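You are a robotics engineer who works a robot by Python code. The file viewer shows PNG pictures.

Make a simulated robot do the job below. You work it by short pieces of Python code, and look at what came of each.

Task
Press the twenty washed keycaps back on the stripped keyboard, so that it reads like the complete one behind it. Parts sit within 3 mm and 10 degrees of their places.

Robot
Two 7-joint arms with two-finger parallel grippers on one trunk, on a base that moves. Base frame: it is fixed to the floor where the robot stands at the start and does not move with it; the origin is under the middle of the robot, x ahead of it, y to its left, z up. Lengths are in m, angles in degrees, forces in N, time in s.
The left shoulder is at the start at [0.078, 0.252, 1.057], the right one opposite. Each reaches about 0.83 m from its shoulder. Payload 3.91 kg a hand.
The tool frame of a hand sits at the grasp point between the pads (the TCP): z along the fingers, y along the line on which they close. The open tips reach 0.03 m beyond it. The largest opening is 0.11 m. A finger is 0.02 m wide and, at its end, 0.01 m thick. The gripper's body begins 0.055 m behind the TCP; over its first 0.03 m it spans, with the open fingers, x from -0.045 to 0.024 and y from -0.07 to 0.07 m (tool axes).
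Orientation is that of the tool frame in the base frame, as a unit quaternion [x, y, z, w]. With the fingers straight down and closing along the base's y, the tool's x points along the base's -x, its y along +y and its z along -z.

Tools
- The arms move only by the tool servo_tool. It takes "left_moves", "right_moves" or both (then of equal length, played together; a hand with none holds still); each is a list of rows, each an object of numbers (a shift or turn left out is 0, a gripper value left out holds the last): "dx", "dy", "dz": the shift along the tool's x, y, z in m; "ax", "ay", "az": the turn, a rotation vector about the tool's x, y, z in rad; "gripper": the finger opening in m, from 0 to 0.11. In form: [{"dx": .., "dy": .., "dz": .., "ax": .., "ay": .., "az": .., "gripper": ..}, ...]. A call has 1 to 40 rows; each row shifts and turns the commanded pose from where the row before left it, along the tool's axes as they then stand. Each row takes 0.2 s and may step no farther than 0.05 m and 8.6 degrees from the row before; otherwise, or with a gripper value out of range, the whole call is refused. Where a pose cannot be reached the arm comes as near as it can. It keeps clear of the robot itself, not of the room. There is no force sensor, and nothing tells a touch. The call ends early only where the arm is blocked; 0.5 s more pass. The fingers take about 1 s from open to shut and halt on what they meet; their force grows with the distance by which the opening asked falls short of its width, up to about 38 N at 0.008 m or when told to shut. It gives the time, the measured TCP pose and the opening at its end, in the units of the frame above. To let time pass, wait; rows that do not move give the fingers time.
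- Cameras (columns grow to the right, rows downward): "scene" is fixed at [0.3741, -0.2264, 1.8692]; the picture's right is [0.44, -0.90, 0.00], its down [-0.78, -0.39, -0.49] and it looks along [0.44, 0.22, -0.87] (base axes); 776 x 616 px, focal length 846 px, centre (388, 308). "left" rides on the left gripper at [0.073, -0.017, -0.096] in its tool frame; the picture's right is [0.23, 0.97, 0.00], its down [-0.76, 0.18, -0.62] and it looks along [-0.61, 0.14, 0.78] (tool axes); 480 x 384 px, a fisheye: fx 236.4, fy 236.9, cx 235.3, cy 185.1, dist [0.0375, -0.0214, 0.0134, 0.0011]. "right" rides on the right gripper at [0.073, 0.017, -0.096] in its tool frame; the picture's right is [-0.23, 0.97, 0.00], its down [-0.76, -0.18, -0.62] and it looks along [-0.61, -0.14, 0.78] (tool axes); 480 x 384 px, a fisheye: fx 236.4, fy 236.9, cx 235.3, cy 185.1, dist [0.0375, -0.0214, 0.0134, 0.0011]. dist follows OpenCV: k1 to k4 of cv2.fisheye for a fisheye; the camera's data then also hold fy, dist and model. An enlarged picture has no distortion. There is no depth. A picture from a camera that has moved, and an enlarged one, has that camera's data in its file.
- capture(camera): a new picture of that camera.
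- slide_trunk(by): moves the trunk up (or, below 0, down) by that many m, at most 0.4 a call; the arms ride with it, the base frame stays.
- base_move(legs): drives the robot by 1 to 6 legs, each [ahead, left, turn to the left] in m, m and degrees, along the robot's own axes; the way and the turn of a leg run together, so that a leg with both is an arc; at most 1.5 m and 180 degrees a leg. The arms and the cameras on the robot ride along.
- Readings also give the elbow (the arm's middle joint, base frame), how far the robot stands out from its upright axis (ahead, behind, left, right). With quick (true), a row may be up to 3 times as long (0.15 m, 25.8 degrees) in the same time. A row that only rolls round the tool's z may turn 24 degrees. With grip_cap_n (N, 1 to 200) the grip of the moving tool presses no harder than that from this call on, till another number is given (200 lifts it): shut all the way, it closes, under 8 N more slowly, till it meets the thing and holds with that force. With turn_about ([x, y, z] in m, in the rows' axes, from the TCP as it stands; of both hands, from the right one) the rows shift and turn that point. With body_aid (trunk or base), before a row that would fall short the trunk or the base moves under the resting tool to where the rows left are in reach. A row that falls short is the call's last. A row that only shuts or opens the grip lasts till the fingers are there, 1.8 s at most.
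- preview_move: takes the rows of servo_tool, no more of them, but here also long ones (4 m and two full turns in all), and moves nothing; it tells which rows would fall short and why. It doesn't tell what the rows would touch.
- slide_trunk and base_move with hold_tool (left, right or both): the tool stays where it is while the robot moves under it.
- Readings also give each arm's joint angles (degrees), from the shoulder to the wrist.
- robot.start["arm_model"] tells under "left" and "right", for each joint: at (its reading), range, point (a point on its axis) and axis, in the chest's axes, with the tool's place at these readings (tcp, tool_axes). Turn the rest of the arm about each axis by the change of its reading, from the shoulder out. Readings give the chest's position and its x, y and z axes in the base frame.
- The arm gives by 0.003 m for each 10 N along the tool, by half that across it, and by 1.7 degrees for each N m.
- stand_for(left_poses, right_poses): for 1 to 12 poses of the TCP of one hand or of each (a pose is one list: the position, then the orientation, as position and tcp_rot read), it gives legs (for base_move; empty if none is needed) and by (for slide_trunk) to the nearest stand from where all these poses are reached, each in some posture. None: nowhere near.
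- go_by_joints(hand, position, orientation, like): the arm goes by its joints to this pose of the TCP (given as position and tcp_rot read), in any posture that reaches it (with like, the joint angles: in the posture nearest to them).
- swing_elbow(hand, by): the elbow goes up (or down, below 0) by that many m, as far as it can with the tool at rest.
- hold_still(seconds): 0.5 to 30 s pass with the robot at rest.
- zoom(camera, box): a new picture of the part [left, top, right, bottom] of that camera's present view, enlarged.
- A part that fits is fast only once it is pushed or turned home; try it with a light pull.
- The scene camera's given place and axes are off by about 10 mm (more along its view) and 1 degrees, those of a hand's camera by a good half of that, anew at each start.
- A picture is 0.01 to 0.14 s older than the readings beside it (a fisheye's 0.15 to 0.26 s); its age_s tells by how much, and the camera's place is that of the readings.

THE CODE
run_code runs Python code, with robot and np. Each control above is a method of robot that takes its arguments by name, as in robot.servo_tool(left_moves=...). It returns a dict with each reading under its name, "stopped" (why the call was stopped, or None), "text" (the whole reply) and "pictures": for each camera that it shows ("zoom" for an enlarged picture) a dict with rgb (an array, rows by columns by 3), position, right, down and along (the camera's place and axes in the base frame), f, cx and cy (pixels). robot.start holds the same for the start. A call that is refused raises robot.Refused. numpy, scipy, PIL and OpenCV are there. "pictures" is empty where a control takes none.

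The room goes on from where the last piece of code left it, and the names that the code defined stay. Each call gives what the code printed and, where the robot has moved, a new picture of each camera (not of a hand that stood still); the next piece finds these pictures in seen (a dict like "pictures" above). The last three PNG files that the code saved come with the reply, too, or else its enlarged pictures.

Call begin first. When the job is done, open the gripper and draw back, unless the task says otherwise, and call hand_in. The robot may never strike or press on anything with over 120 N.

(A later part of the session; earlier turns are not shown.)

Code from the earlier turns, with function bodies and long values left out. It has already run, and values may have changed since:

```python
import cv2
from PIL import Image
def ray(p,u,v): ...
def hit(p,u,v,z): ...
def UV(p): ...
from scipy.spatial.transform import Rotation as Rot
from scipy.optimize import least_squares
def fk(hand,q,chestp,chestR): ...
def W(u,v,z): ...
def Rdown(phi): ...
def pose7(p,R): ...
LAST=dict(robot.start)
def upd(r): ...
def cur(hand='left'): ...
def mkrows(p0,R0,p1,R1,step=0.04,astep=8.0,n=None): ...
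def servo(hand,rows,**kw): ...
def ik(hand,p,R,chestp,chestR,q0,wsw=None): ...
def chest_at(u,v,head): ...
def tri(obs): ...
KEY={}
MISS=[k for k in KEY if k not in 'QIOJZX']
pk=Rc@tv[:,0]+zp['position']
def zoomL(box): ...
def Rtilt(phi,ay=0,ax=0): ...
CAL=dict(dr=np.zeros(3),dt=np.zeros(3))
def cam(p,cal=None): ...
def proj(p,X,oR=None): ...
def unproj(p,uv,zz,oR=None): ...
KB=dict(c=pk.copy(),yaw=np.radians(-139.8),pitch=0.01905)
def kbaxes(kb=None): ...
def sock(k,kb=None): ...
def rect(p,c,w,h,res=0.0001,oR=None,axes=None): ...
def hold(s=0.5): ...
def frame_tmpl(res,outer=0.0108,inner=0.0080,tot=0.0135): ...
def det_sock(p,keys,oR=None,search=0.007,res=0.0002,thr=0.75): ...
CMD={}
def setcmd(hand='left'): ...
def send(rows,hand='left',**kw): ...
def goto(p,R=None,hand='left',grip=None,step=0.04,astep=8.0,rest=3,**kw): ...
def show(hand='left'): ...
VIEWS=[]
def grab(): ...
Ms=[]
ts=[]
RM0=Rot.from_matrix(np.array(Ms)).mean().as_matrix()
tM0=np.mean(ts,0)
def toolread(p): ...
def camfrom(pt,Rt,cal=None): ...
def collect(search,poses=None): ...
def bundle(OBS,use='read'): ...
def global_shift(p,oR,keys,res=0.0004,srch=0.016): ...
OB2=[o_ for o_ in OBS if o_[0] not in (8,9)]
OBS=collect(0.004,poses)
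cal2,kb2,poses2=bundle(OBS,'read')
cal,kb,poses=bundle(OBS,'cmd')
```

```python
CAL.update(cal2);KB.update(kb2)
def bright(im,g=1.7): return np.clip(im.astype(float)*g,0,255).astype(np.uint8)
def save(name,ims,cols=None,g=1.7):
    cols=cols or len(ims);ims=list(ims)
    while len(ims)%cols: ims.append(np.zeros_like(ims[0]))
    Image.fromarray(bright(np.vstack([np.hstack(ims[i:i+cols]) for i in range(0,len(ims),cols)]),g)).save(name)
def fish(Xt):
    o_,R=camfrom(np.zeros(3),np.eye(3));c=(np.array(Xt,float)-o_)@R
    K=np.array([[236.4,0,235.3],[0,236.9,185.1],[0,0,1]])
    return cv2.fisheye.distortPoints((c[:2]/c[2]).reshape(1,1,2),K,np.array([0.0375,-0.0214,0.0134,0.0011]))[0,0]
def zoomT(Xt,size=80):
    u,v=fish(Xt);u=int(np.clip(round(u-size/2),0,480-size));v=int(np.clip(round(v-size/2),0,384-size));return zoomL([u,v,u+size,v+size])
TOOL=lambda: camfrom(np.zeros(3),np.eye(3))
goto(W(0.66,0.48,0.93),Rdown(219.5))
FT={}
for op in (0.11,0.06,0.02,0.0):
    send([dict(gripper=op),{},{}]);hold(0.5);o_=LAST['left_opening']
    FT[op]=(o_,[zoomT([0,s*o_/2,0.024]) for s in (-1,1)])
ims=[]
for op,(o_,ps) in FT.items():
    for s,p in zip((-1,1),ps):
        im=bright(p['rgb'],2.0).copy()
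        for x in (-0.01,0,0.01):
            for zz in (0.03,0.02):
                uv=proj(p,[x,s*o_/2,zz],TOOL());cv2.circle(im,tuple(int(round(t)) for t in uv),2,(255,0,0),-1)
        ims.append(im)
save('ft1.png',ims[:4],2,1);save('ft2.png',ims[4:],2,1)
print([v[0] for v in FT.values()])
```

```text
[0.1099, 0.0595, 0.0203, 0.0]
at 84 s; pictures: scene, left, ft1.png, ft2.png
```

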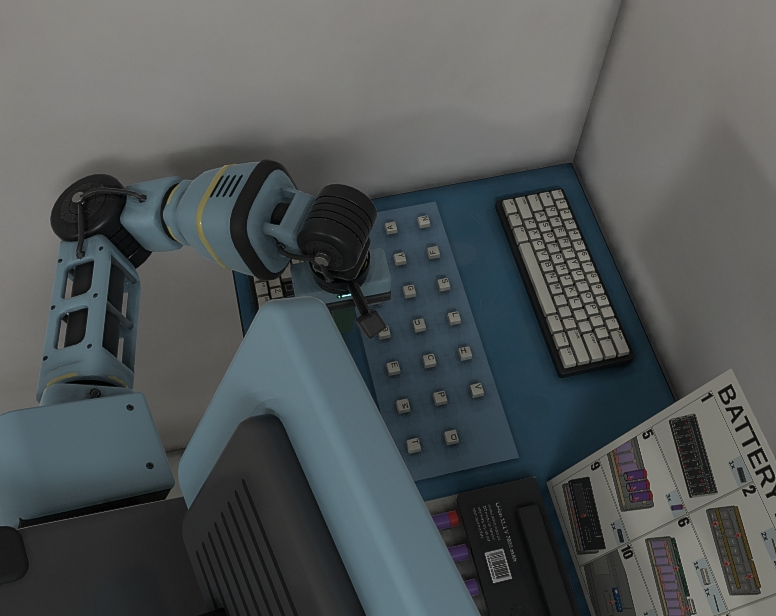

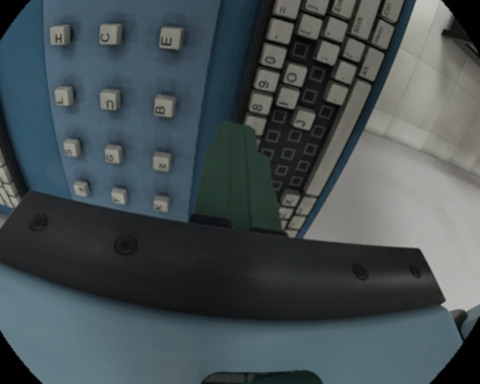

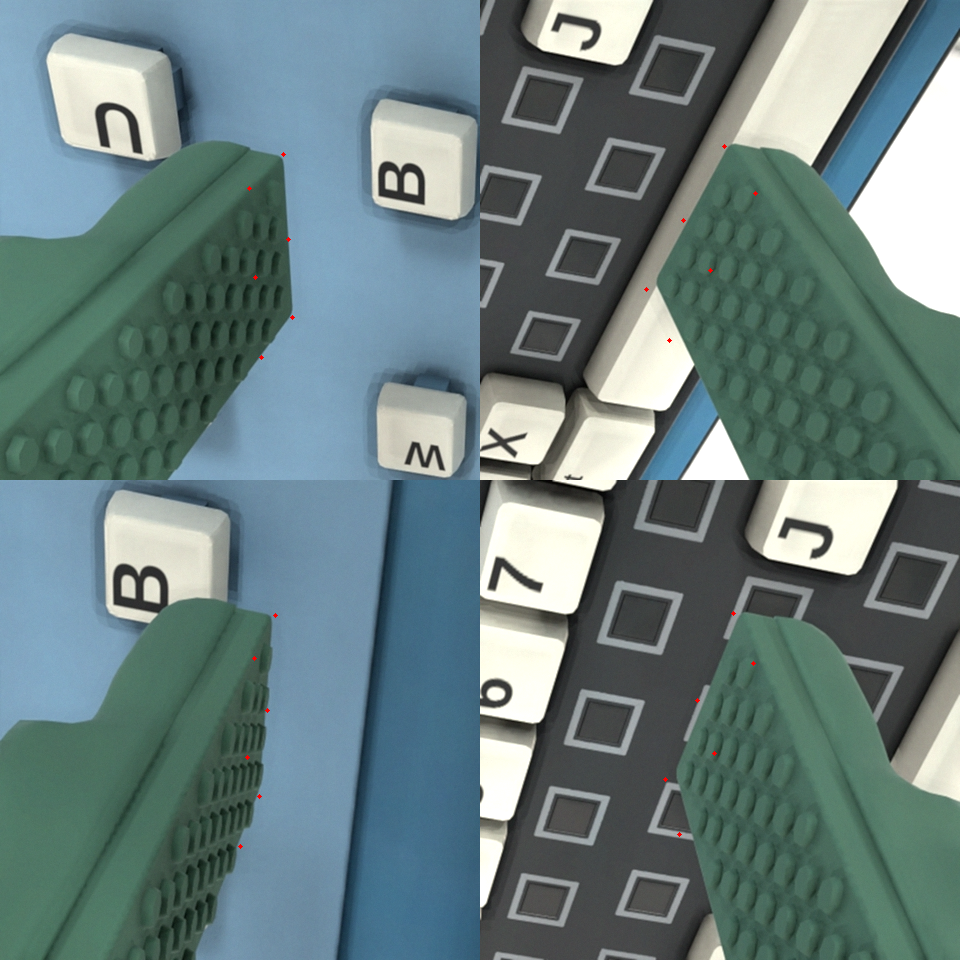

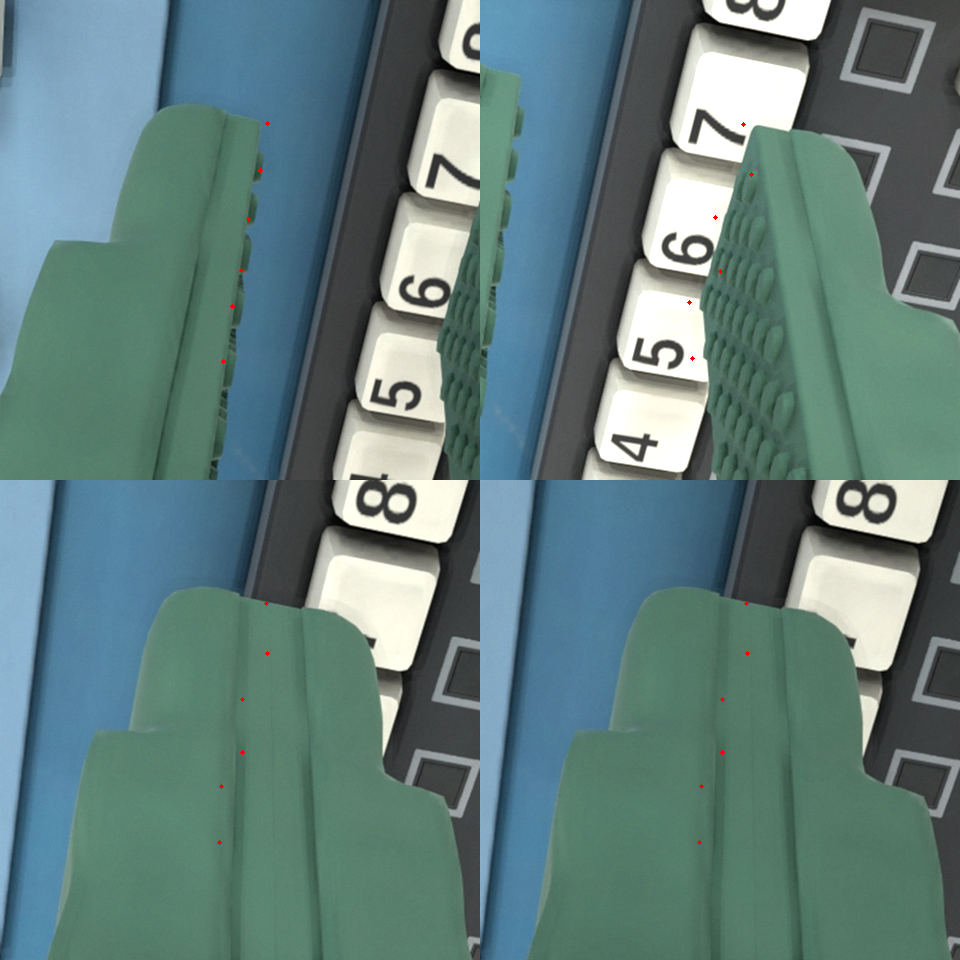

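```python
def fishW(X):
    pt,Rt=CMD['left'];return fish(Rt.T@(np.array(X)-pt))
def zoomW(X,size=80):
    pt,Rt=CMD['left'];p=zoomT(Rt.T@(np.array(X)-pt),size);p['cmd']=CMD['left'];return p
pB=FT[0.06][1][0]
cB=unproj(pB,(160,68),0.84);print(UV(cB))
CV=[]
for (off,zz,phi,ay) in [((-0.02,0),0.90,219.5,0),((-0.045,0),0.90,219.5,-25),((0.05,0),0.90,219.5,0),((0,-0.03),0.90,129.5+10,0)]:
    goto(cB*[1,1,0]+W(*off,zz),Rtilt(phi,ay),grip=0.07);hold(0.6);show()
    CV.append((zoomW(cB,60),zoomL([0,0,480,240])))
save('cap.png',[c[0]['rgb'] for c in CV],2)
```

```text
[0.6701 0.5348 0.84  ]
t 85.5 UVz [0.6526 0.5352 0.9   ] err mm [2.5 0.4 0. ] rot [-0.  -0.3  0.1] phi 219.4 open 0.0693 q [96.3, 66.8, -51.1, 114.4, -93.9, 107.2, -58.9] elb [0.78 0.27 1.  ]
t 87.6 UVz [0.626  0.5352 0.8996] err mm [ 0.9  0.4 -0.4] rot [ 0.1  0.1 -0. ] phi 219.5 open 0.0693 q [114.7, 59.2, -77.8, 123.3, -107.6, 115.6, -43.8] elb [0.76 0.32 1.04]
t 89.7 UVz [0.7227 0.5338 0.9003] err mm [ 2.6 -1.   0.3] rot [ 0.1 -0.1 -0. ] phi 219.5 open 0.0693 q [117.7, 74.7, -77.6, 105.5, -89.3, 97.5, -71.8] elb [0.79 0.23 1.05]
t 93.2 UVz [0.6706 0.5051 0.899 ] err mm [ 0.5  0.3 -1. ] rot [-0.4  0.4 -0. ] phi 139.5 open 0.0693 q [117.7, 76.5, -77.2, 117.6, -87.6, 97.8, -141.3] elb [0.79 0.23 1.05]
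at 93 s; pictures: scene, left, cap.png
```

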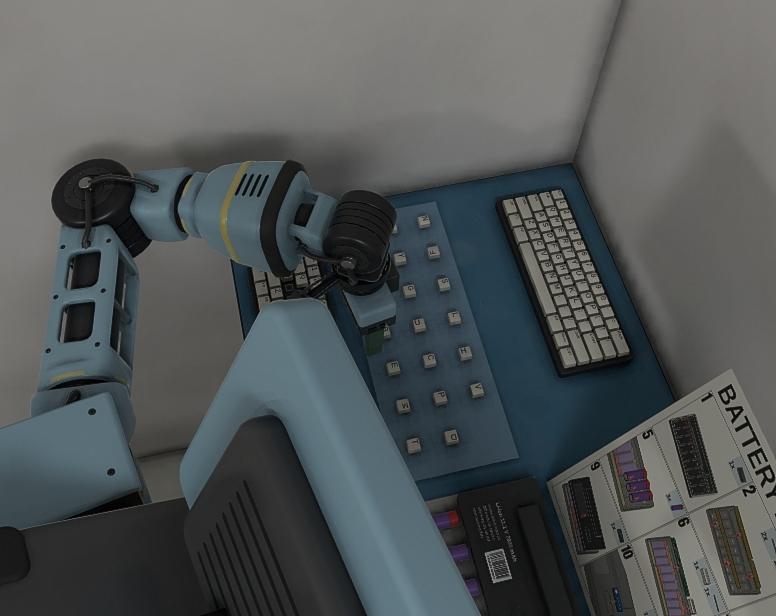

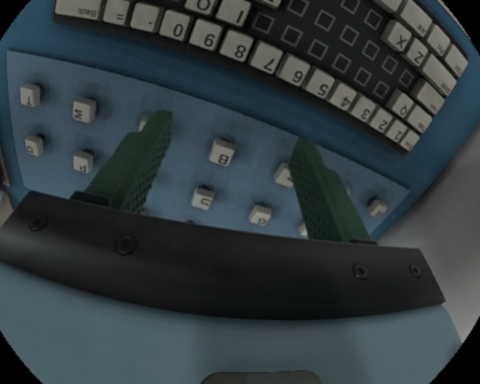

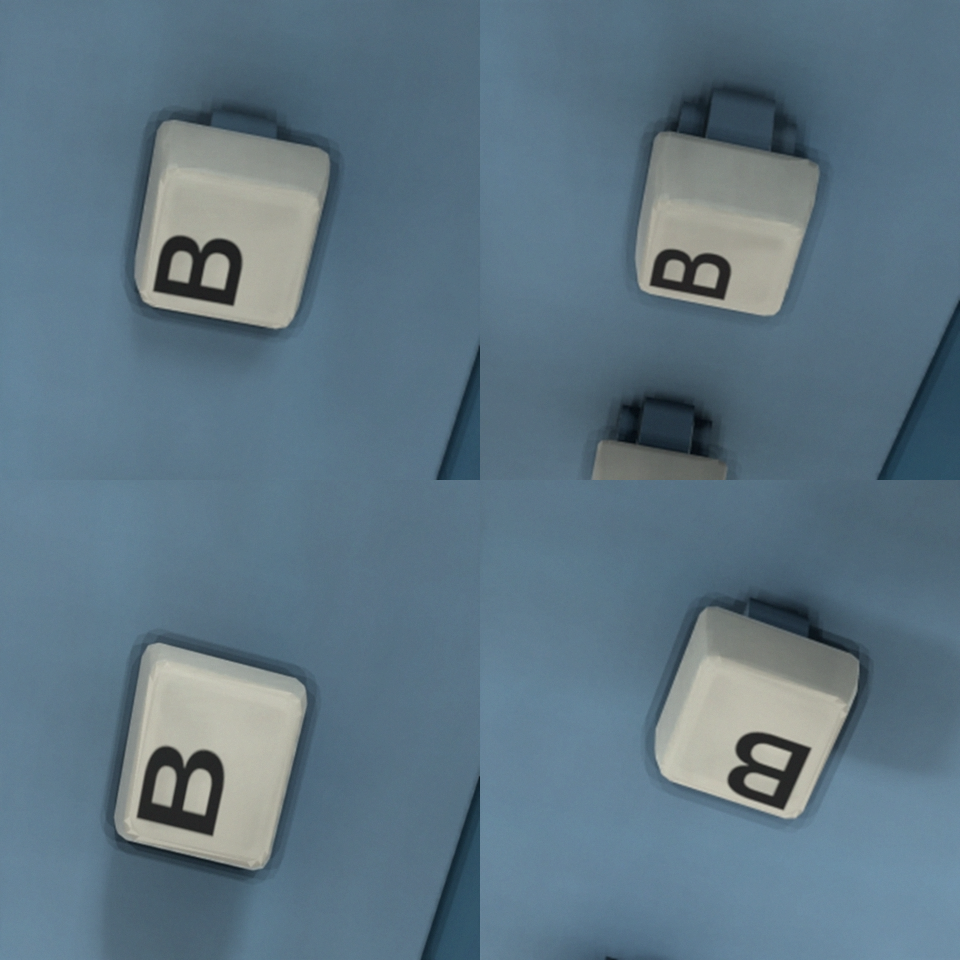

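```python
from scipy.spatial import ConvexHull
from scipy import ndimage as ndi
def capmask(rgb):
    f=cv2.GaussianBlur(rgb.astype(np.float32),(0,0),1.0)
    s=(f[...,2]-f[...,0])/(f[...,2]+f[...,0]+1)
    g=(f[...,1]-f[...,0])/(f[...,1]+f[...,0]+1)
    return (s<0.085)&(g<0.085)&(f.mean(2)>45)
def contour_at(mask,uv):
    mask=ndi.binary_fill_holes(cv2.morphologyEx(mask.astype(np.uint8),cv2.MORPH_OPEN,np.ones((3,3),np.uint8)))
    lab,n=ndi.label(mask)
    if n==0: return None
    d,idx=ndi.distance_transform_edt(lab==0,return_indices=True)
    u=int(np.clip(uv[0],0,479));v=int(np.clip(uv[1],0,479))
    l=lab[idx[0][v,u],idx[1][v,u]]
    cs,_=cv2.findContours((lab==l).astype(np.uint8),cv2.RETR_EXTERNAL,cv2.CHAIN_APPROX_NONE)
    return max(cs,key=len)[:,0].astype(float)
def rsq(a,r,n=5):
    out=[]
    for i,(sx,sy) in enumerate([(1,1),(-1,1),(-1,-1),(1,-1)]):
        for t in np.linspace(0,np.pi/2,n)+i*np.pi/2: out.append([sx*(a-r)+r*np.cos(t),sy*(a-r)+r*np.sin(t)])
    return np.array(out)
DIM=dict(a=0.0075,b=0.009,h=0.008,r=0.0015)
def cappts(c,R,dim=None):
    d=dim or DIM
    top=rsq(d['a'],d['r']);bot=rsq(d['b'],d['r'])
    P_=np.vstack([np.c_[top,np.zeros(len(top))],np.c_[bot,-d['h']*np.ones(len(bot))]])
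    return c+P_@R.T
def Rz(y): return Rot.from_euler('z',y).as_matrix()
def hulldist(uvm,pts):
    E=ConvexHull(uvm).equations
    return (pts@E[:,:2].T+E[:,2]).max(1)+0.5
def posefuse(p):
    a1,R1=toolread(p);a2=np.array(p['rd']['left_position']);R2=Rot.from_quat(p['rd']['left_tcp_rot']).as_matrix()
    return (a1+a2)/2,Rot.from_matrix([R1,R2]).mean().as_matrix()
cons=[contour_at(capmask(c[0]['rgb']),(235,230)) for c in CV]
bases=[posefuse(c[0]) for c in CV]
def f(x):
    dim=dict(a=x[4],b=x[5],h=x[6],r=x[7]);e=[]
    for i,(c,con) in enumerate(zip(CV,cons)):
        oR=camfrom(bases[i][0]+x[8+3*i:11+3*i],bases[i][1])
        e.append(hulldist(proj(c[0],cappts(x[:3],Rz(x[3]),dim),oR),con[::4])/2)
    return np.concatenate(e+[x[8:]/0.0006])
s=least_squares(f,np.r_[cB,KB['yaw'],0.0075,0.009,0.008,0.0015,np.zeros(12)],loss='soft_l1',x_scale=0.001)
x=s.x;print(UV(x[:3]),np.degrees(x[3]),x[4:8]*1000,x[8:]*1000,np.sqrt(np.mean(s.fun**2))*2)
DIM.update(a=x[4],b=x[5],h=x[6],r=x[7])
ims=[]
for i,c in enumerate(CV):
    im=bright(c[0]['rgb']).copy();uv=proj(c[0],cappts(x[:3],Rz(x[3])),camfrom(bases[i][0]+x[8+3*i:11+3*i],bases[i][1]))
    cv2.polylines(im,[np.round(uv[:20]).astype(np.int32),np.round(uv[20:]).astype(np.int32)],True,(255,0,0),1)
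    for q in cons[i][::3]: im[int(q[1]),int(q[0])]=(0,255,0)
    ims.append(im)
save('cap.png',ims,2,1)
```

```text
[0.6745 0.5353 0.8383] -139.60976989360154 [7.6051 8.3703 7.3495 1.6102] [ 0.0866  0.7777 -0.2177 -0.1981 -0.5764  0.1908 -0.0048  0.1362 -0.6804  0.1089 -0.2029  0.7681] 0.5909788399198153
at 93 s; pictures: cap.png
```

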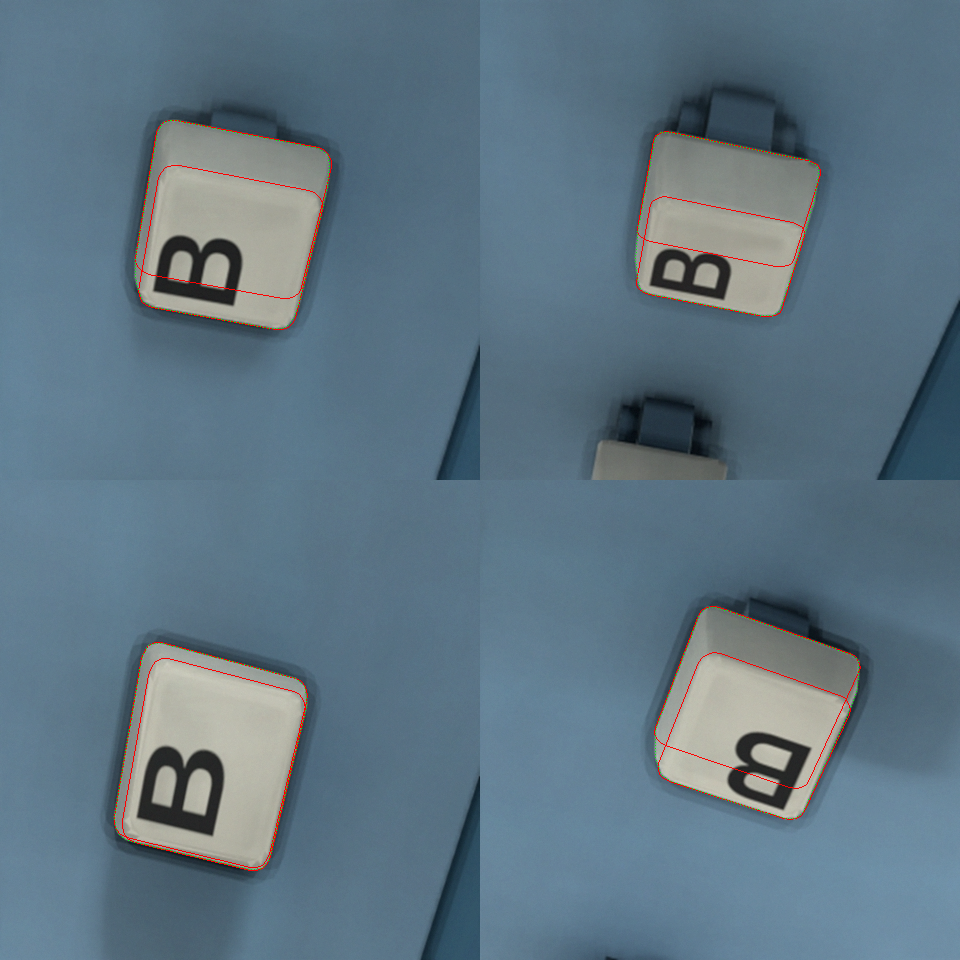

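```python
cal,kb,poses=bundle(OBS,'read');CAL.update(cal);KB.update(kb)
def brightmask(rgb,thr=62):
    f=cv2.GaussianBlur(rgb.astype(np.float32),(0,0),0.7);return (f.mean(2)>thr)&(f[...,0]>f[...,2]-4)
ims=[]
sel=[0,1,2,4,5,6,7,8,11,12]
cJ=sock('J')+[0,0,0.009]
for i in sel:
    p=VIEWS[i][0][0];oR=camfrom(*poses[i]);uv=proj(p,cJ,oR)
    M=np.array([[4,0,160-4*uv[0]],[0,4,160-4*uv[1]]]);im=bright(cv2.warpAffine(p['rgb'],M,(320,320),flags=cv2.INTER_CUBIC)).copy()
    q=proj(p,cappts(cJ,Rz(KB['yaw'])),oR)@M[:,:2].T+M[:,2]
    cv2.polylines(im,[np.round(q[:20]).astype(np.int32),np.round(q[20:]).astype(np.int32)],True,(255,0,0),1);ims.append(im)
save('j.png',ims,4,1)
# legend-based height: rectify at trial heights, compare across views
for dz in np.arange(0.006,0.0125,0.0005):
    R_=[rect(VIEWS[i][0][0],sock('J')+[0,0,dz]+kbaxes()[0]*-0.003+kbaxes()[1]*0.002,0.007,0.009,0.0001,camfrom(*poses[i]))[0].mean(2) for i in sel]
    R_=[(r_-r_.mean())/r_.std() for r_ in R_];print(round(dz*1000,1),np.round(np.var(R_,0).mean(),3),end=' | ')
```

```text
read n 293 rms px 0.05627638938321306 max 0.2600226598367499 dr [-0.3115 -0.2864  0.1707] dt [ 1.2933  4.297  13.2464] kb [0.6971 0.4212 0.8341] -139.51565177566957 0.0190512272368698
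 sd [1.1169 3.8187 4.8541 0.4686 0.7414 1.1224 0.2588 0.2316 1.4052 5.9774 0.1386]
 pose resid sd [0.6808 0.4768 0.5828] [0.0627 0.0489 0.0608]
6.0 0.497 | 6.5 0.377 | 7.0 0.241 | 7.5 0.108 | 8.0 0.019 | 8.5 0.015 | 9.0 0.099 | 9.5 0.232 | 10.0 0.372 | 10.5 0.499 | 11.0 0.607 | 11.5 0.693 | 12.0 0.759 |
at 93 s; pictures: j.png
```

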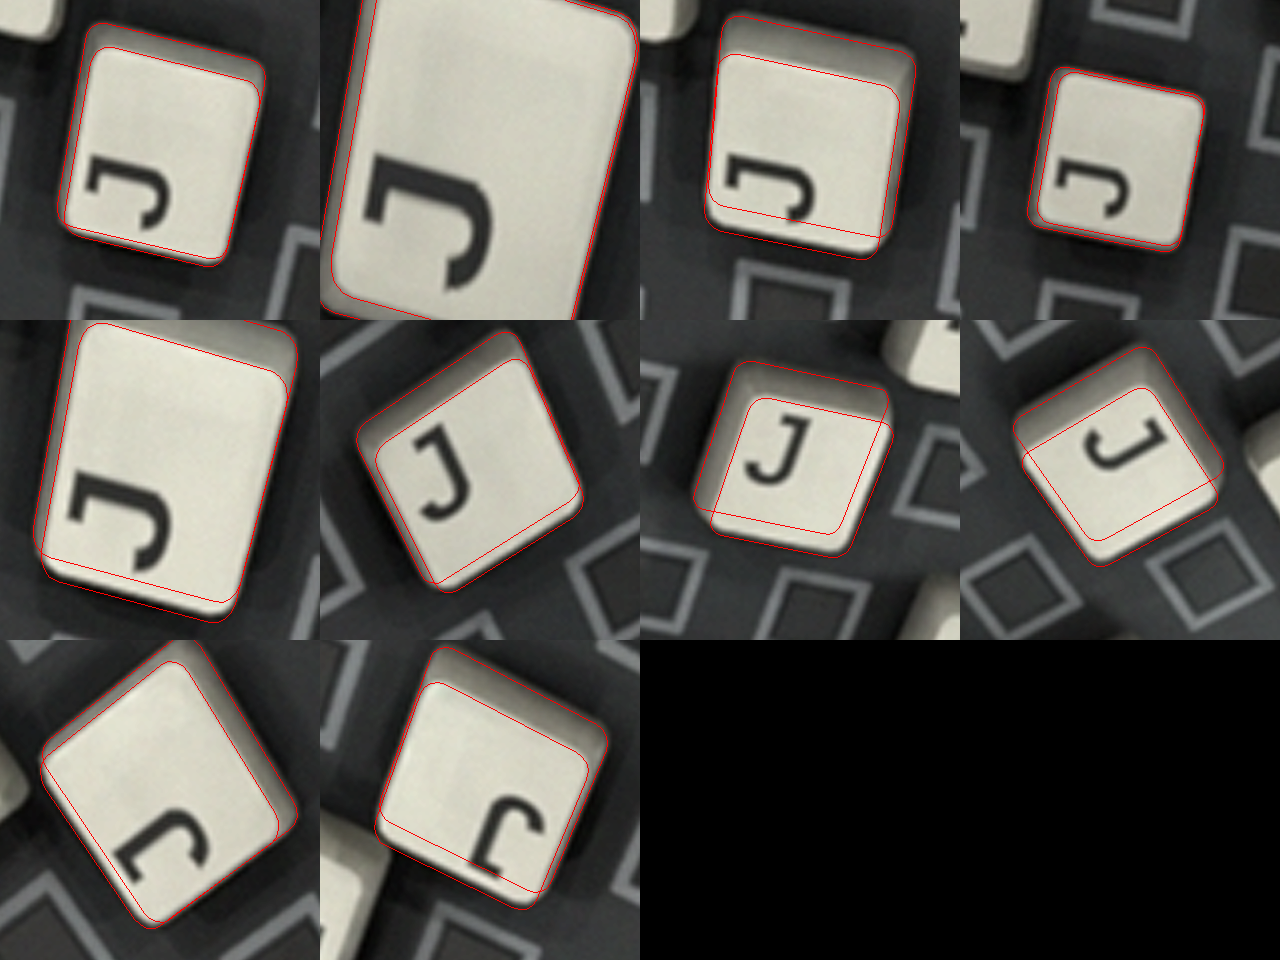

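```python
MAT=['RAN','KYF','WGS','BUL','ECH','MPV','TD']
ROT={k:0 for k in MISS};ROT.update(W=90,U=90,H=90,M=-90,D=-90,A=180,F=180)
CAP={}
for i,row in enumerate(MAT):
    for j,k in enumerate(row): CAP[k]=W(0.6745+(3-i)*0.056,0.5353+j*0.0503,0.838)
assert sorted(CAP)==sorted(MISS)
def fitcap(obs,c0,yaw0,fixz=None,dim=None):
    # obs: list of (pic,oR,contour)
    def f(x):
        c=np.array([x[0],x[1],x[2] if fixz is None else fixz])
        return np.concatenate([hulldist(proj(p,cappts(c,Rz(x[3]),dim),oR),con[::max(1,len(con)//120)]) for p,oR,con in obs]+[[(x[2]-c0[2])*1]])
    s=least_squares(f,np.r_[c0,yaw0],loss='soft_l1',x_scale=0.001)
    c=s.x[:3].copy()
    if fixz is not None:c[2]=fixz
    return c,s.x[3],np.sqrt(np.mean(s.fun**2))
for k in 'BWEGUC':
    obs=[]
    for i,(vs,cm) in enumerate(VIEWS):
        oR=camfrom(*poses[i])
        for p in vs:
            q=proj(p,cappts(CAP[k],Rz(KB['yaw'])),oR)
            if q.min()>10 and q.max()<470 and ((CAP[k]-oR[0])@oR[1])[2]>0:
                con=contour_at(capmask(p['rgb']),q.mean(0))
                if con is None or len(con)<40: continue
                c,y,e=fitcap([(p,oR,con)],CAP[k],KB['yaw'],0.838)
                if e<0.8 and np.linalg.norm(c-CAP[k])<0.008: obs.append((p,oR,con));break
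    c,y,e=fitcap(obs,CAP[k],KB['yaw']);print(k,len(obs),UV(c),np.degrees(y),e)
    if k in 'B':
        for dz in np.arange(-0.003,0.0025,0.0005):
            R_=[rect(p,c+[0,0,dz]+kbaxes()[0]*-0.003+kbaxes()[1]*0.002,0.007,0.009,0.0001,oR)[0].mean(2) for p,oR,_ in obs]
            R_=[(r_-r_.mean())/r_.std() for r_ in R_];print(round(dz*1000,1),np.round(np.var(R_,0).mean(),3),end=' | ')
        print()
```

```text
B 14 [0.6752 0.5358 0.8381] -139.7519059447189 0.627026200456937
-3.0 0.511 | -2.5 0.433 | -2.0 0.339 | -1.5 0.236 | -1.0 0.144 | -0.5 0.085 | 0.0 0.074 | 0.5 0.123 | 1.0 0.23 | 1.5 0.377 | 2.0 0.532 | 
W 12 [0.7313 0.5348 0.8383] -139.59294931104978 0.703065923899385
E 12 [0.6192 0.5368 0.8381] -139.49826314322792 0.5970576748384716
G 12 [0.7322 0.5849 0.8379] -140.21753251563632 0.6391999080772149
U 11 [0.6761 0.5859 0.838 ] -139.7717440209253 0.5864644093975374
C 11 [0.62   0.5869 0.8377] -139.07935433347387 0.5980391765045129
at 93 s; pictures: none, as the robot has not moved
```

```python
ZCAP=0.8381
PHI0=np.degrees(KB['yaw'])%360;print(PHI0)
def fingermask(rgb):
    f=cv2.GaussianBlur(rgb.astype(np.float32),(0,0),1.0)
    return ((f[...,1]-f[...,0])/(f[...,1]+f[...,0]+1)>0.06)&(f[...,1]>f[...,2]+2)
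def meascap(cT,yawT=0,size=70,free_tilt=False,draw=None,p=None):
    # cap pose in the tool frame. cap frame: z up = -tool z
    if p is None: p=zoomT(np.array(cT)+[0,0,0.002],size)
    oR=TOOL();F=np.diag([1.,-1,-1])
    con=contour_at(capmask(p['rgb']),proj(p,cT,oR))
    fm=cv2.dilate(fingermask(p['rgb']).astype(np.uint8),np.ones((13,13),np.uint8))
    ci=con.astype(int);keep=(fm[ci[:,1],ci[:,0]]==0)&(ci.min(1)>1)&(ci.max(1)<478);con=con[keep]
    def pts(x): return cappts(x[:3],Rot.from_rotvec([x[4],x[5],0]).as_matrix()@Rz(x[3])@F)
    def f(x): return np.concatenate([hulldist(proj(p,pts(x),oR),con[::2]),x[4:6]/(0.03 if free_tilt else 1e-5),[(x[2]-cT[2])/0.003]])
    s=least_squares(f,np.r_[cT,yawT,0,0],loss='soft_l1',x_scale=[.001]*3+[.05]*3)
    x=s.x;e=np.sqrt(np.mean(s.fun**2))
    im=bright(p['rgb']).copy();uv=proj(p,pts(x),oR)
    cv2.polylines(im,[np.round(uv[:20]).astype(np.int32),np.round(uv[20:]).astype(np.int32)],True,(255,0,0),1)
    for q in con[::3]: im[int(q[1]),int(q[0])]=(0,255,0)
    return dict(c=x[:3],yaw=x[3],tilt=x[4:6],e=e,n=len(con),im=im,p=p)
def pm(m,tag=''): print(tag,'cap in tool mm',np.round(m['c']*1000,2),'yaw',round(np.degrees(m['yaw']),2),'tilt',np.round(np.degrees(m['tilt']),1),'e',round(m['e'],2),'n',m['n'])
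CAP['G']=W(0.7322,0.5849,ZCAP)
goto(CAP['G']+[0,0,0.06],Rdown(PHI0),grip=0.032)
ims=[]
for dz in (0.050,0.040,0.034):
    goto(CAP['G']+[0,0,dz],step=0.01);hold();show()
    m=meascap([0,0,dz]);pm(m);ims.append(m['im'])
    pm(meascap([0,0,dz],free_tilt=True,p=m['p']))
save('m.png',ims,3,1)
```

```text
220.48434822433043
t 97.5 UVz [0.7323 0.5855 0.8875] err mm [ 0.1  0.6 -0.6] rot [-0.   0.1 -0.2] phi 220.7 open 0.0314 q [116.2, 66.4, -78.1, 93.5, -92.2, 96.2, -74.7] elb [0.78 0.28 1.04]
 cap in tool mm [ 1.66  0.08 50.29] yaw 0.28 tilt [ 0. -0.] e 0.55 n 640
 cap in tool mm [ 1.64  0.1  50.34] yaw 0.32 tilt [ 0.2 -0.1] e 0.55 n 640
t 99.1 UVz [0.7336 0.586  0.8792] err mm [1.4 1.1 1.1] rot [-0.   0.1 -0.2] phi 220.7 open 0.0314 q [115.2, 66.4, -78.4, 93.3, -92.7, 95.0, -74.9] elb [0.78 0.28 1.04]
 cap in tool mm [ 2.35  0.68 40.98] yaw 0.25 tilt [-0.  0.] e 0.58 n 684
 cap in tool mm [ 2.39  0.65 40.89] yaw 0.2 tilt [-0.3 -0. ] e 0.57 n 684
t 100.5 UVz [0.7323 0.586  0.8723] err mm [0.1 1.1 0.2] rot [-0.   0.1 -0.2] phi 220.7 open 0.0314 q [114.6, 66.4, -78.5, 93.5, -93.0, 94.3, -74.7] elb [0.78 0.28 1.04]
 cap in tool mm [ 1.47  0.61 35.74] yaw 0.24 tilt [-0.  0.] e 0.66 n 706
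 cap in tool mm [ 1.54  0.54 35.56] yaw 0.07 tilt [-0.7  0.1] e 0.62 n 706
at 101 s; pictures: scene, left, m.png
```

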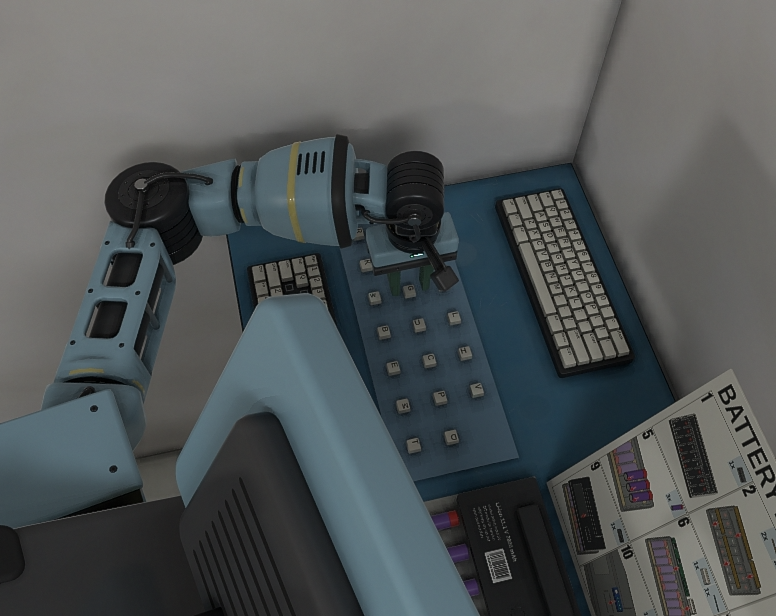

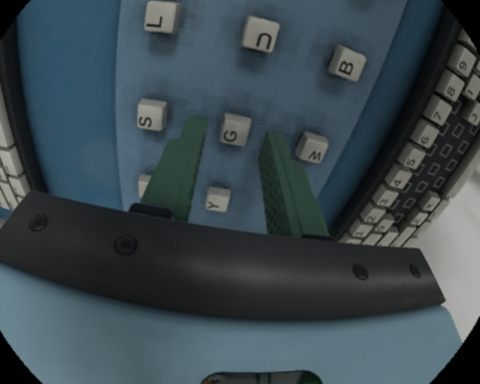

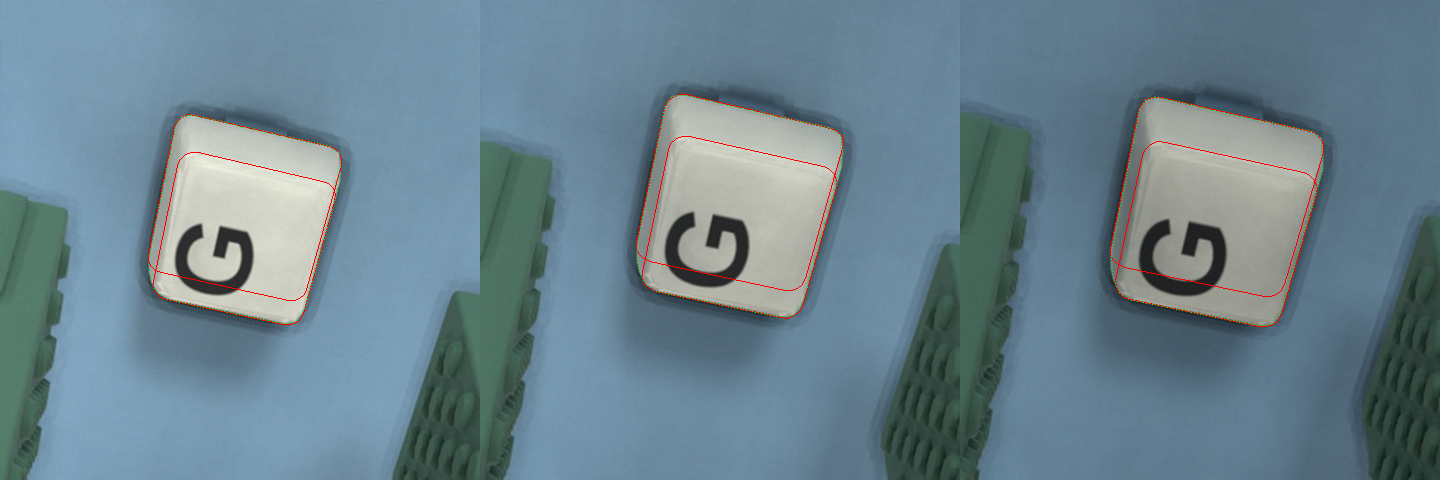

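```python
goto(CAP['G']+[0,0,0.07])
ZLEG=0.00826
for i,ch in enumerate('1234567890-='): KEY[ch]=(1.5+i,2)
KEY.update({'[':(12,1),']':(13,1),';':(11.25,0),"'":(12.25,0),',':(9.75,-1),'.':(10.75,-1),'/':(11.75,-1),'Tab':(0.5,1),'Caps':(0.5,0),'Alt':(3.0,-2),'Alt2':(10.5,-2),'Fn':(1.75,-2),'Shift':(0.5,-1)})
PERM=list('1234567890=QIO[]J;ZX,/')+['Alt','Alt2','Fn','Tab','Caps']
def legc(k):
    ex,ey=kbaxes();return sock(k)+[0,0,ZLEG]-ex*0.0015+ey*0.0015
TM={};ims=[]
for k in PERM:
    pts=[]
    for i,(vs,cm) in enumerate(VIEWS):
        oR=camfrom(*poses[i])
        for p in vs:
            q=proj(p,cappts(sock(k)+[0,0,ZLEG],Rz(KB['yaw'])),oR)
            if q.min()>2 and q.max()<477:
                im,_=rect(p,legc(k),0.0110,0.0110,0.0001,oR)
                sc=np.sqrt(ConvexHull(q[:20]).volume)
                if fingermask(im).mean()<0.01 and np.median(im)>80:
                    g=im.astype(np.float32).mean(2);pts.append((sc,g/np.percentile(g,80)))
    pts.sort(key=lambda t:-t[0]);pts=pts[:5]
    if pts:
        TM[k]=np.median([t[1] for t in pts],0).astype(np.float32);ims.append(np.repeat((TM[k]*120)[...,None],3,2))
    print(k,len(pts),round(pts[-1][0]) if pts else 0,end='; ')
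save('tm.png',ims,9)
```

```text
1 5 25; 2 5 29; 3 5 31; 4 5 41; 5 5 43; 6 5 45; 7 5 44; 8 5 47; 9 5 53; 0 5 42; = 5 36; Q 5 28; I 5 49; O 5 52; [ 5 33; ] 5 38; J 5 47; ; 5 32; Z 5 31; X 5 35; , 5 52; / 5 34; Alt 5 28; Alt2 5 46; Fn 5 14; Tab 5 20; Caps 5 21;
at 101 s; pictures: scene, left, tm.png
```

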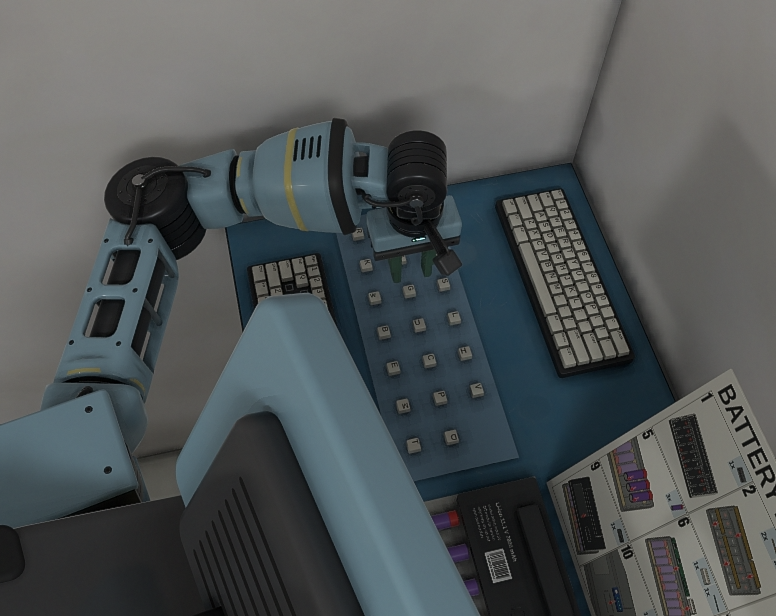

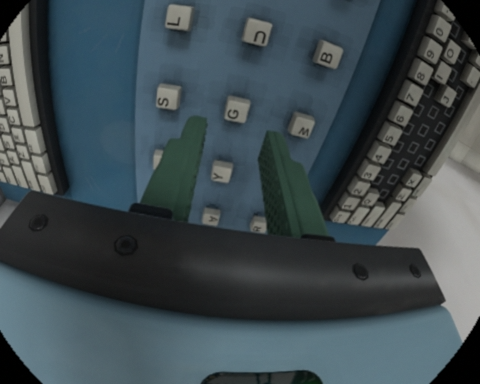

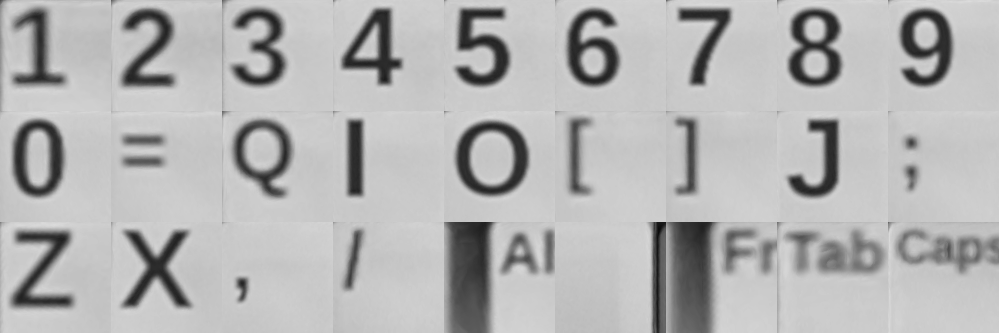

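```python
for k in ('Alt','Alt2','Fn'): TM.pop(k,None)
EMPTY=list(MISS)
def peak(m):
    iy,ix=np.unravel_index(m.argmax(),m.shape)
    if iy in(0,m.shape[0]-1) or ix in (0,m.shape[1]-1): return None
    sx=0.5*(m[iy,ix-1]-m[iy,ix+1])/(m[iy,ix-1]-2*m[iy,ix]+m[iy,ix+1]);sy=0.5*(m[iy-1,ix]-m[iy+1,ix])/(m[iy-1,ix]-2*m[iy,ix]+m[iy+1,ix])
    return ix+sx-(m.shape[1]-1)/2,iy+sy-(m.shape[0]-1)/2,m[iy,ix]
def det_leg(p,keys,oR,search,thr=0.9):
    out={};ex,ey=kbaxes()
    for k in keys:
        c=legc(k)
        if ((c-oR[0])@oR[1])[2]<0.02: continue
        q=proj(p,c+np.array([a_*ex+b_*ey for a_ in(-.0055,.0055) for b_ in(-.0055,.0055)]),oR)
        if q.min()<0 or q.max()>479: continue
        im,_=rect(p,c,0.011+2*search,0.011+2*search,0.0001,oR)
        r_=peak(cv2.matchTemplate(im.astype(np.float32).mean(2),TM[k],cv2.TM_CCOEFF_NORMED))
        if r_ is None or r_[2]<thr: continue
        out[k]=(proj(p,c+ex*r_[0]*1e-4-ey*r_[1]*1e-4,oR),r_[2])
    return out
def locate(pics=None,prior=None,verbose=False):
    if pics is None: pics=[zoomL([140,0,330,190]),zoomL([60,0,240,180]),zoomL([240,0,420,180])]
    pt,Rt=prior or CMD['left'];p00,R00=pt,Rt
    for it,srch in enumerate((0.004,0.001)):
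        oR=camfrom(pt,Rt);obs=[];done=set()
        for p in pics:
            for k,(uv,s_) in det_sock(p,[k for k in EMPTY if k not in done],oR,search=srch,thr=0.85).items(): obs.append((p,sock(k),uv,k));done.add(k)
            for k,(uv,s_) in det_leg(p,[k for k in TM if k not in done],oR,srch).items(): obs.append((p,legc(k),uv,k));done.add(k)
        if len(obs)<4: raise RuntimeError('too few features %d'%len(obs))
        def f(x):
            oR=camfrom(p00+x[:3],R00@Rot.from_rotvec(x[3:]).as_matrix())
            return np.concatenate([np.ravel([(proj(p,X,oR)-uv)/0.2 for p,X,uv,k in obs]),x[:3]/0.003,x[3:]/0.01])
        s=least_squares(f,np.zeros(6),loss='cauchy',f_scale=2 if it else 10,x_scale=[.001]*3+[.01]*3)
        pt,Rt=p00+s.x[:3],R00@Rot.from_rotvec(s.x[3:]).as_matrix()
    e=s.fun[:-6].reshape(-1,2)*0.2
    if verbose: print({o_[3]:np.round(e_,2).tolist() for o_,e_ in zip(obs,e)})
    return dict(p=pt,R=Rt,n=len(obs),e=np.sqrt(np.median((e**2).sum(1))),pics=pics,keys=[o_[3] for o_ in obs])
def KXY(d):
    ex,ey=kbaxes();return np.array([d@ex,d@ey,d[2]])
def pl(L,tag=''):
    pc,Rc_=CMD['left'];tip=L['p']+L['R']@[0,0,0.03];tipc=pc+Rc_@[0,0,0.03]
    print(tag,'tip-cmd (kb mm)',np.round(KXY(tip-tipc)*1000,2),'rot',np.round(np.degrees(Rot.from_matrix(Rc_.T@L['R']).as_rotvec()),2),'read-cmd',np.round(KXY(cur()[0]-pc)*1000,1),'n',L['n'],'e',round(L['e'],2))
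goto(sock('G')+[0,0,0.075],grip=0.017)
goto(sock('G')+[0,0,0.055],step=0.01);hold()
L=locate(verbose=True);pl(L)
for d in [(0,0,0.003)]*3+[(0.0003,0,0)]*4+[(-0.0003,0,0)]*4+[(0,0.0003,0)]*4+[(0,-0.0003,0)]*4+[(0,0,-0.003)]*2:
    send([dict(dx=d[0],dy=d[1],dz=d[2]),{},{}]);hold();pl(locate(),str(d))
```

```text
{'Y': [-0.01, 0.05], 'U': [0.0, -0.08], 'F': [-0.05, -0.03], 'G': [-0.03, 0.02], 'H': [0.04, -0.04], 'K': [-0.09, 0.16], 'B': [0.01, 0.03], 'N': [-0.05, 0.05], 'M': [-0.0, -0.02], '4': [0.05, -0.0], '5': [0.02, 0.04], '6': [0.01, 0.01], '7': [0.05, -0.02], '8': [-0.0, -0.01], '9': [-0.02, -0.01], 'I': [-0.03, 0.0], 'J': [0.04, -0.04], ',': [0.0, -0.01], 'O': [0.02, -0.01], 'L': [0.04, -0.06]}
 tip-cmd (kb mm) [-1.03 -1.03  0.26] rot [ 0.06  0.02 -0.11] read-cmd [-1.2 -0.4 -0.2] n 20 e 0.05
(0, 0, 0.003) tip-cmd (kb mm) [-1.05 -1.05  0.27] rot [ 0.05  0.02 -0.11] read-cmd [-0.6 -1.  -0.8] n 20 e 0.05
(0, 0, 0.003) tip-cmd (kb mm) [-0.82 -0.06  0.2 ] rot [ 0.05  0.03 -0.1 ] read-cmd [-0.4  0.2  0.6] n 21 e 0.05
(0, 0, 0.003) tip-cmd (kb mm) [-0.87 -0.03 -0.91] rot [ 0.03  0.03 -0.11] read-cmd [-0.1  1.1 -1.2] n 21 e 0.06
(0.0003, 0, 0) tip-cmd (kb mm) [-1.18 -0.01 -0.89] rot [ 0.04  0.03 -0.1 ] read-cmd [-0.5  1.2 -1.2] n 21 e 0.05
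(0.0003, 0, 0) tip-cmd (kb mm) [-1.46  0.01 -0.89] rot [ 0.04  0.03 -0.1 ] read-cmd [-0.8  1.2 -1.2] n 21 e 0.05
(0.0003, 0, 0) tip-cmd (kb mm) [-0.8  -0.27 -0.94] rot [ 0.07  0.04 -0.1 ] read-cmd [-0.4 -0.6 -0.4] n 20 e 0.06
(0.0003, 0, 0) tip-cmd (kb mm) [-1.11 -0.26 -0.91] rot [ 0.07  0.03 -0.1 ] read-cmd [-0.7 -0.6 -0.4] n 20 e 0.05
(-0.0003, 0, 0) tip-cmd (kb mm) [-0.56  0.72 -0.92] rot [ 0.05  0.03 -0.11] read-cmd [ 0.6  1.1 -1.3] n 20 e 0.03
(-0.0003, 0, 0) tip-cmd (kb mm) [-0.3  0.7 -0.9] rot [ 0.06  0.03 -0.11] read-cmd [ 0.8  1.  -1.3] n 20 e 0.03
(-0.0003, 0, 0) tip-cmd (kb mm) [ 0.02  0.7  -0.91] rot [ 0.06  0.03 -0.11] read-cmd [ 1.1  1.  -1.3] n 20 e 0.03
(-0.0003, 0, 0) tip-cmd (kb mm) [-0.93 -0.07 -0.93] rot [ 0.03  0.03 -0.11] read-cmd [-0.2  0.1 -1.9] n 21 e 0.06
(0, 0.0003, 0) tip-cmd (kb mm) [-0.89  0.28 -0.91] rot [ 0.04  0.03 -0.1 ] read-cmd [-0.1  0.5 -1.9] n 21 e 0.06
(0, 0.0003, 0) tip-cmd (kb mm) [-0.91  0.57  0.1 ] rot [ 0.05  0.03 -0.1 ] read-cmd [-0.7  0.1 -0.2] n 21 e 0.06
(0, 0.0003, 0) tip-cmd (kb mm) [-0.91  0.84 -0.93] rot [ 0.04  0.03 -0.1 ] read-cmd [-0.3  1.4 -0.5] n 21 e 0.06
(0, 0.0003, 0) tip-cmd (kb mm) [-0.92  1.15 -0.9 ] rot [ 0.04  0.03 -0.1 ] read-cmd [-0.3  1.7 -0.5] n 21 e 0.06
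(0, -0.0003, 0) tip-cmd (kb mm) [-1.18 -0.16 -0.92] rot [ 0.03  0.02 -0.11] read-cmd [-0.3 -0.3 -1. ] n 20 e 0.06
(0, -0.0003, 0) tip-cmd (kb mm) [-0.51 -0.01 -0.93] rot [ 0.02  0.02 -0.1 ] read-cmd [-0.2  1.3 -1.3] n 20 e 0.06
(0, -0.0003, 0) tip-cmd (kb mm) [-0.53 -0.38 -0.92] rot [ 0.03  0.02 -0.11] read-cmd [-0.2  1.  -1.3] n 20 e 0.06
(0, -0.0003, 0) tip-cmd (kb mm) [-0.28  0.31 -0.93] rot [ 0.03  0.02 -0.1 ] read-cmd [ 0.6  1.1 -1.8] n 21 e 0.05
(0, 0, -0.003) tip-cmd (kb mm) [-1.3   0.52 -0.93] rot [ 0.05  0.02 -0.11] read-cmd [-0.3  0.2 -2.3] n 21 e 0.04
(0, 0, -0.003) tip-cmd (kb mm) [-1.26  0.5  -1.39] rot [ 0.05  0.02 -0.11] read-cmd [-1.2  1.5 -0.9] n 21 e 0.03
at 130 s; pictures: scene, left, 323_zoom.png, 324_zoom.png, 325_zoom.png
```

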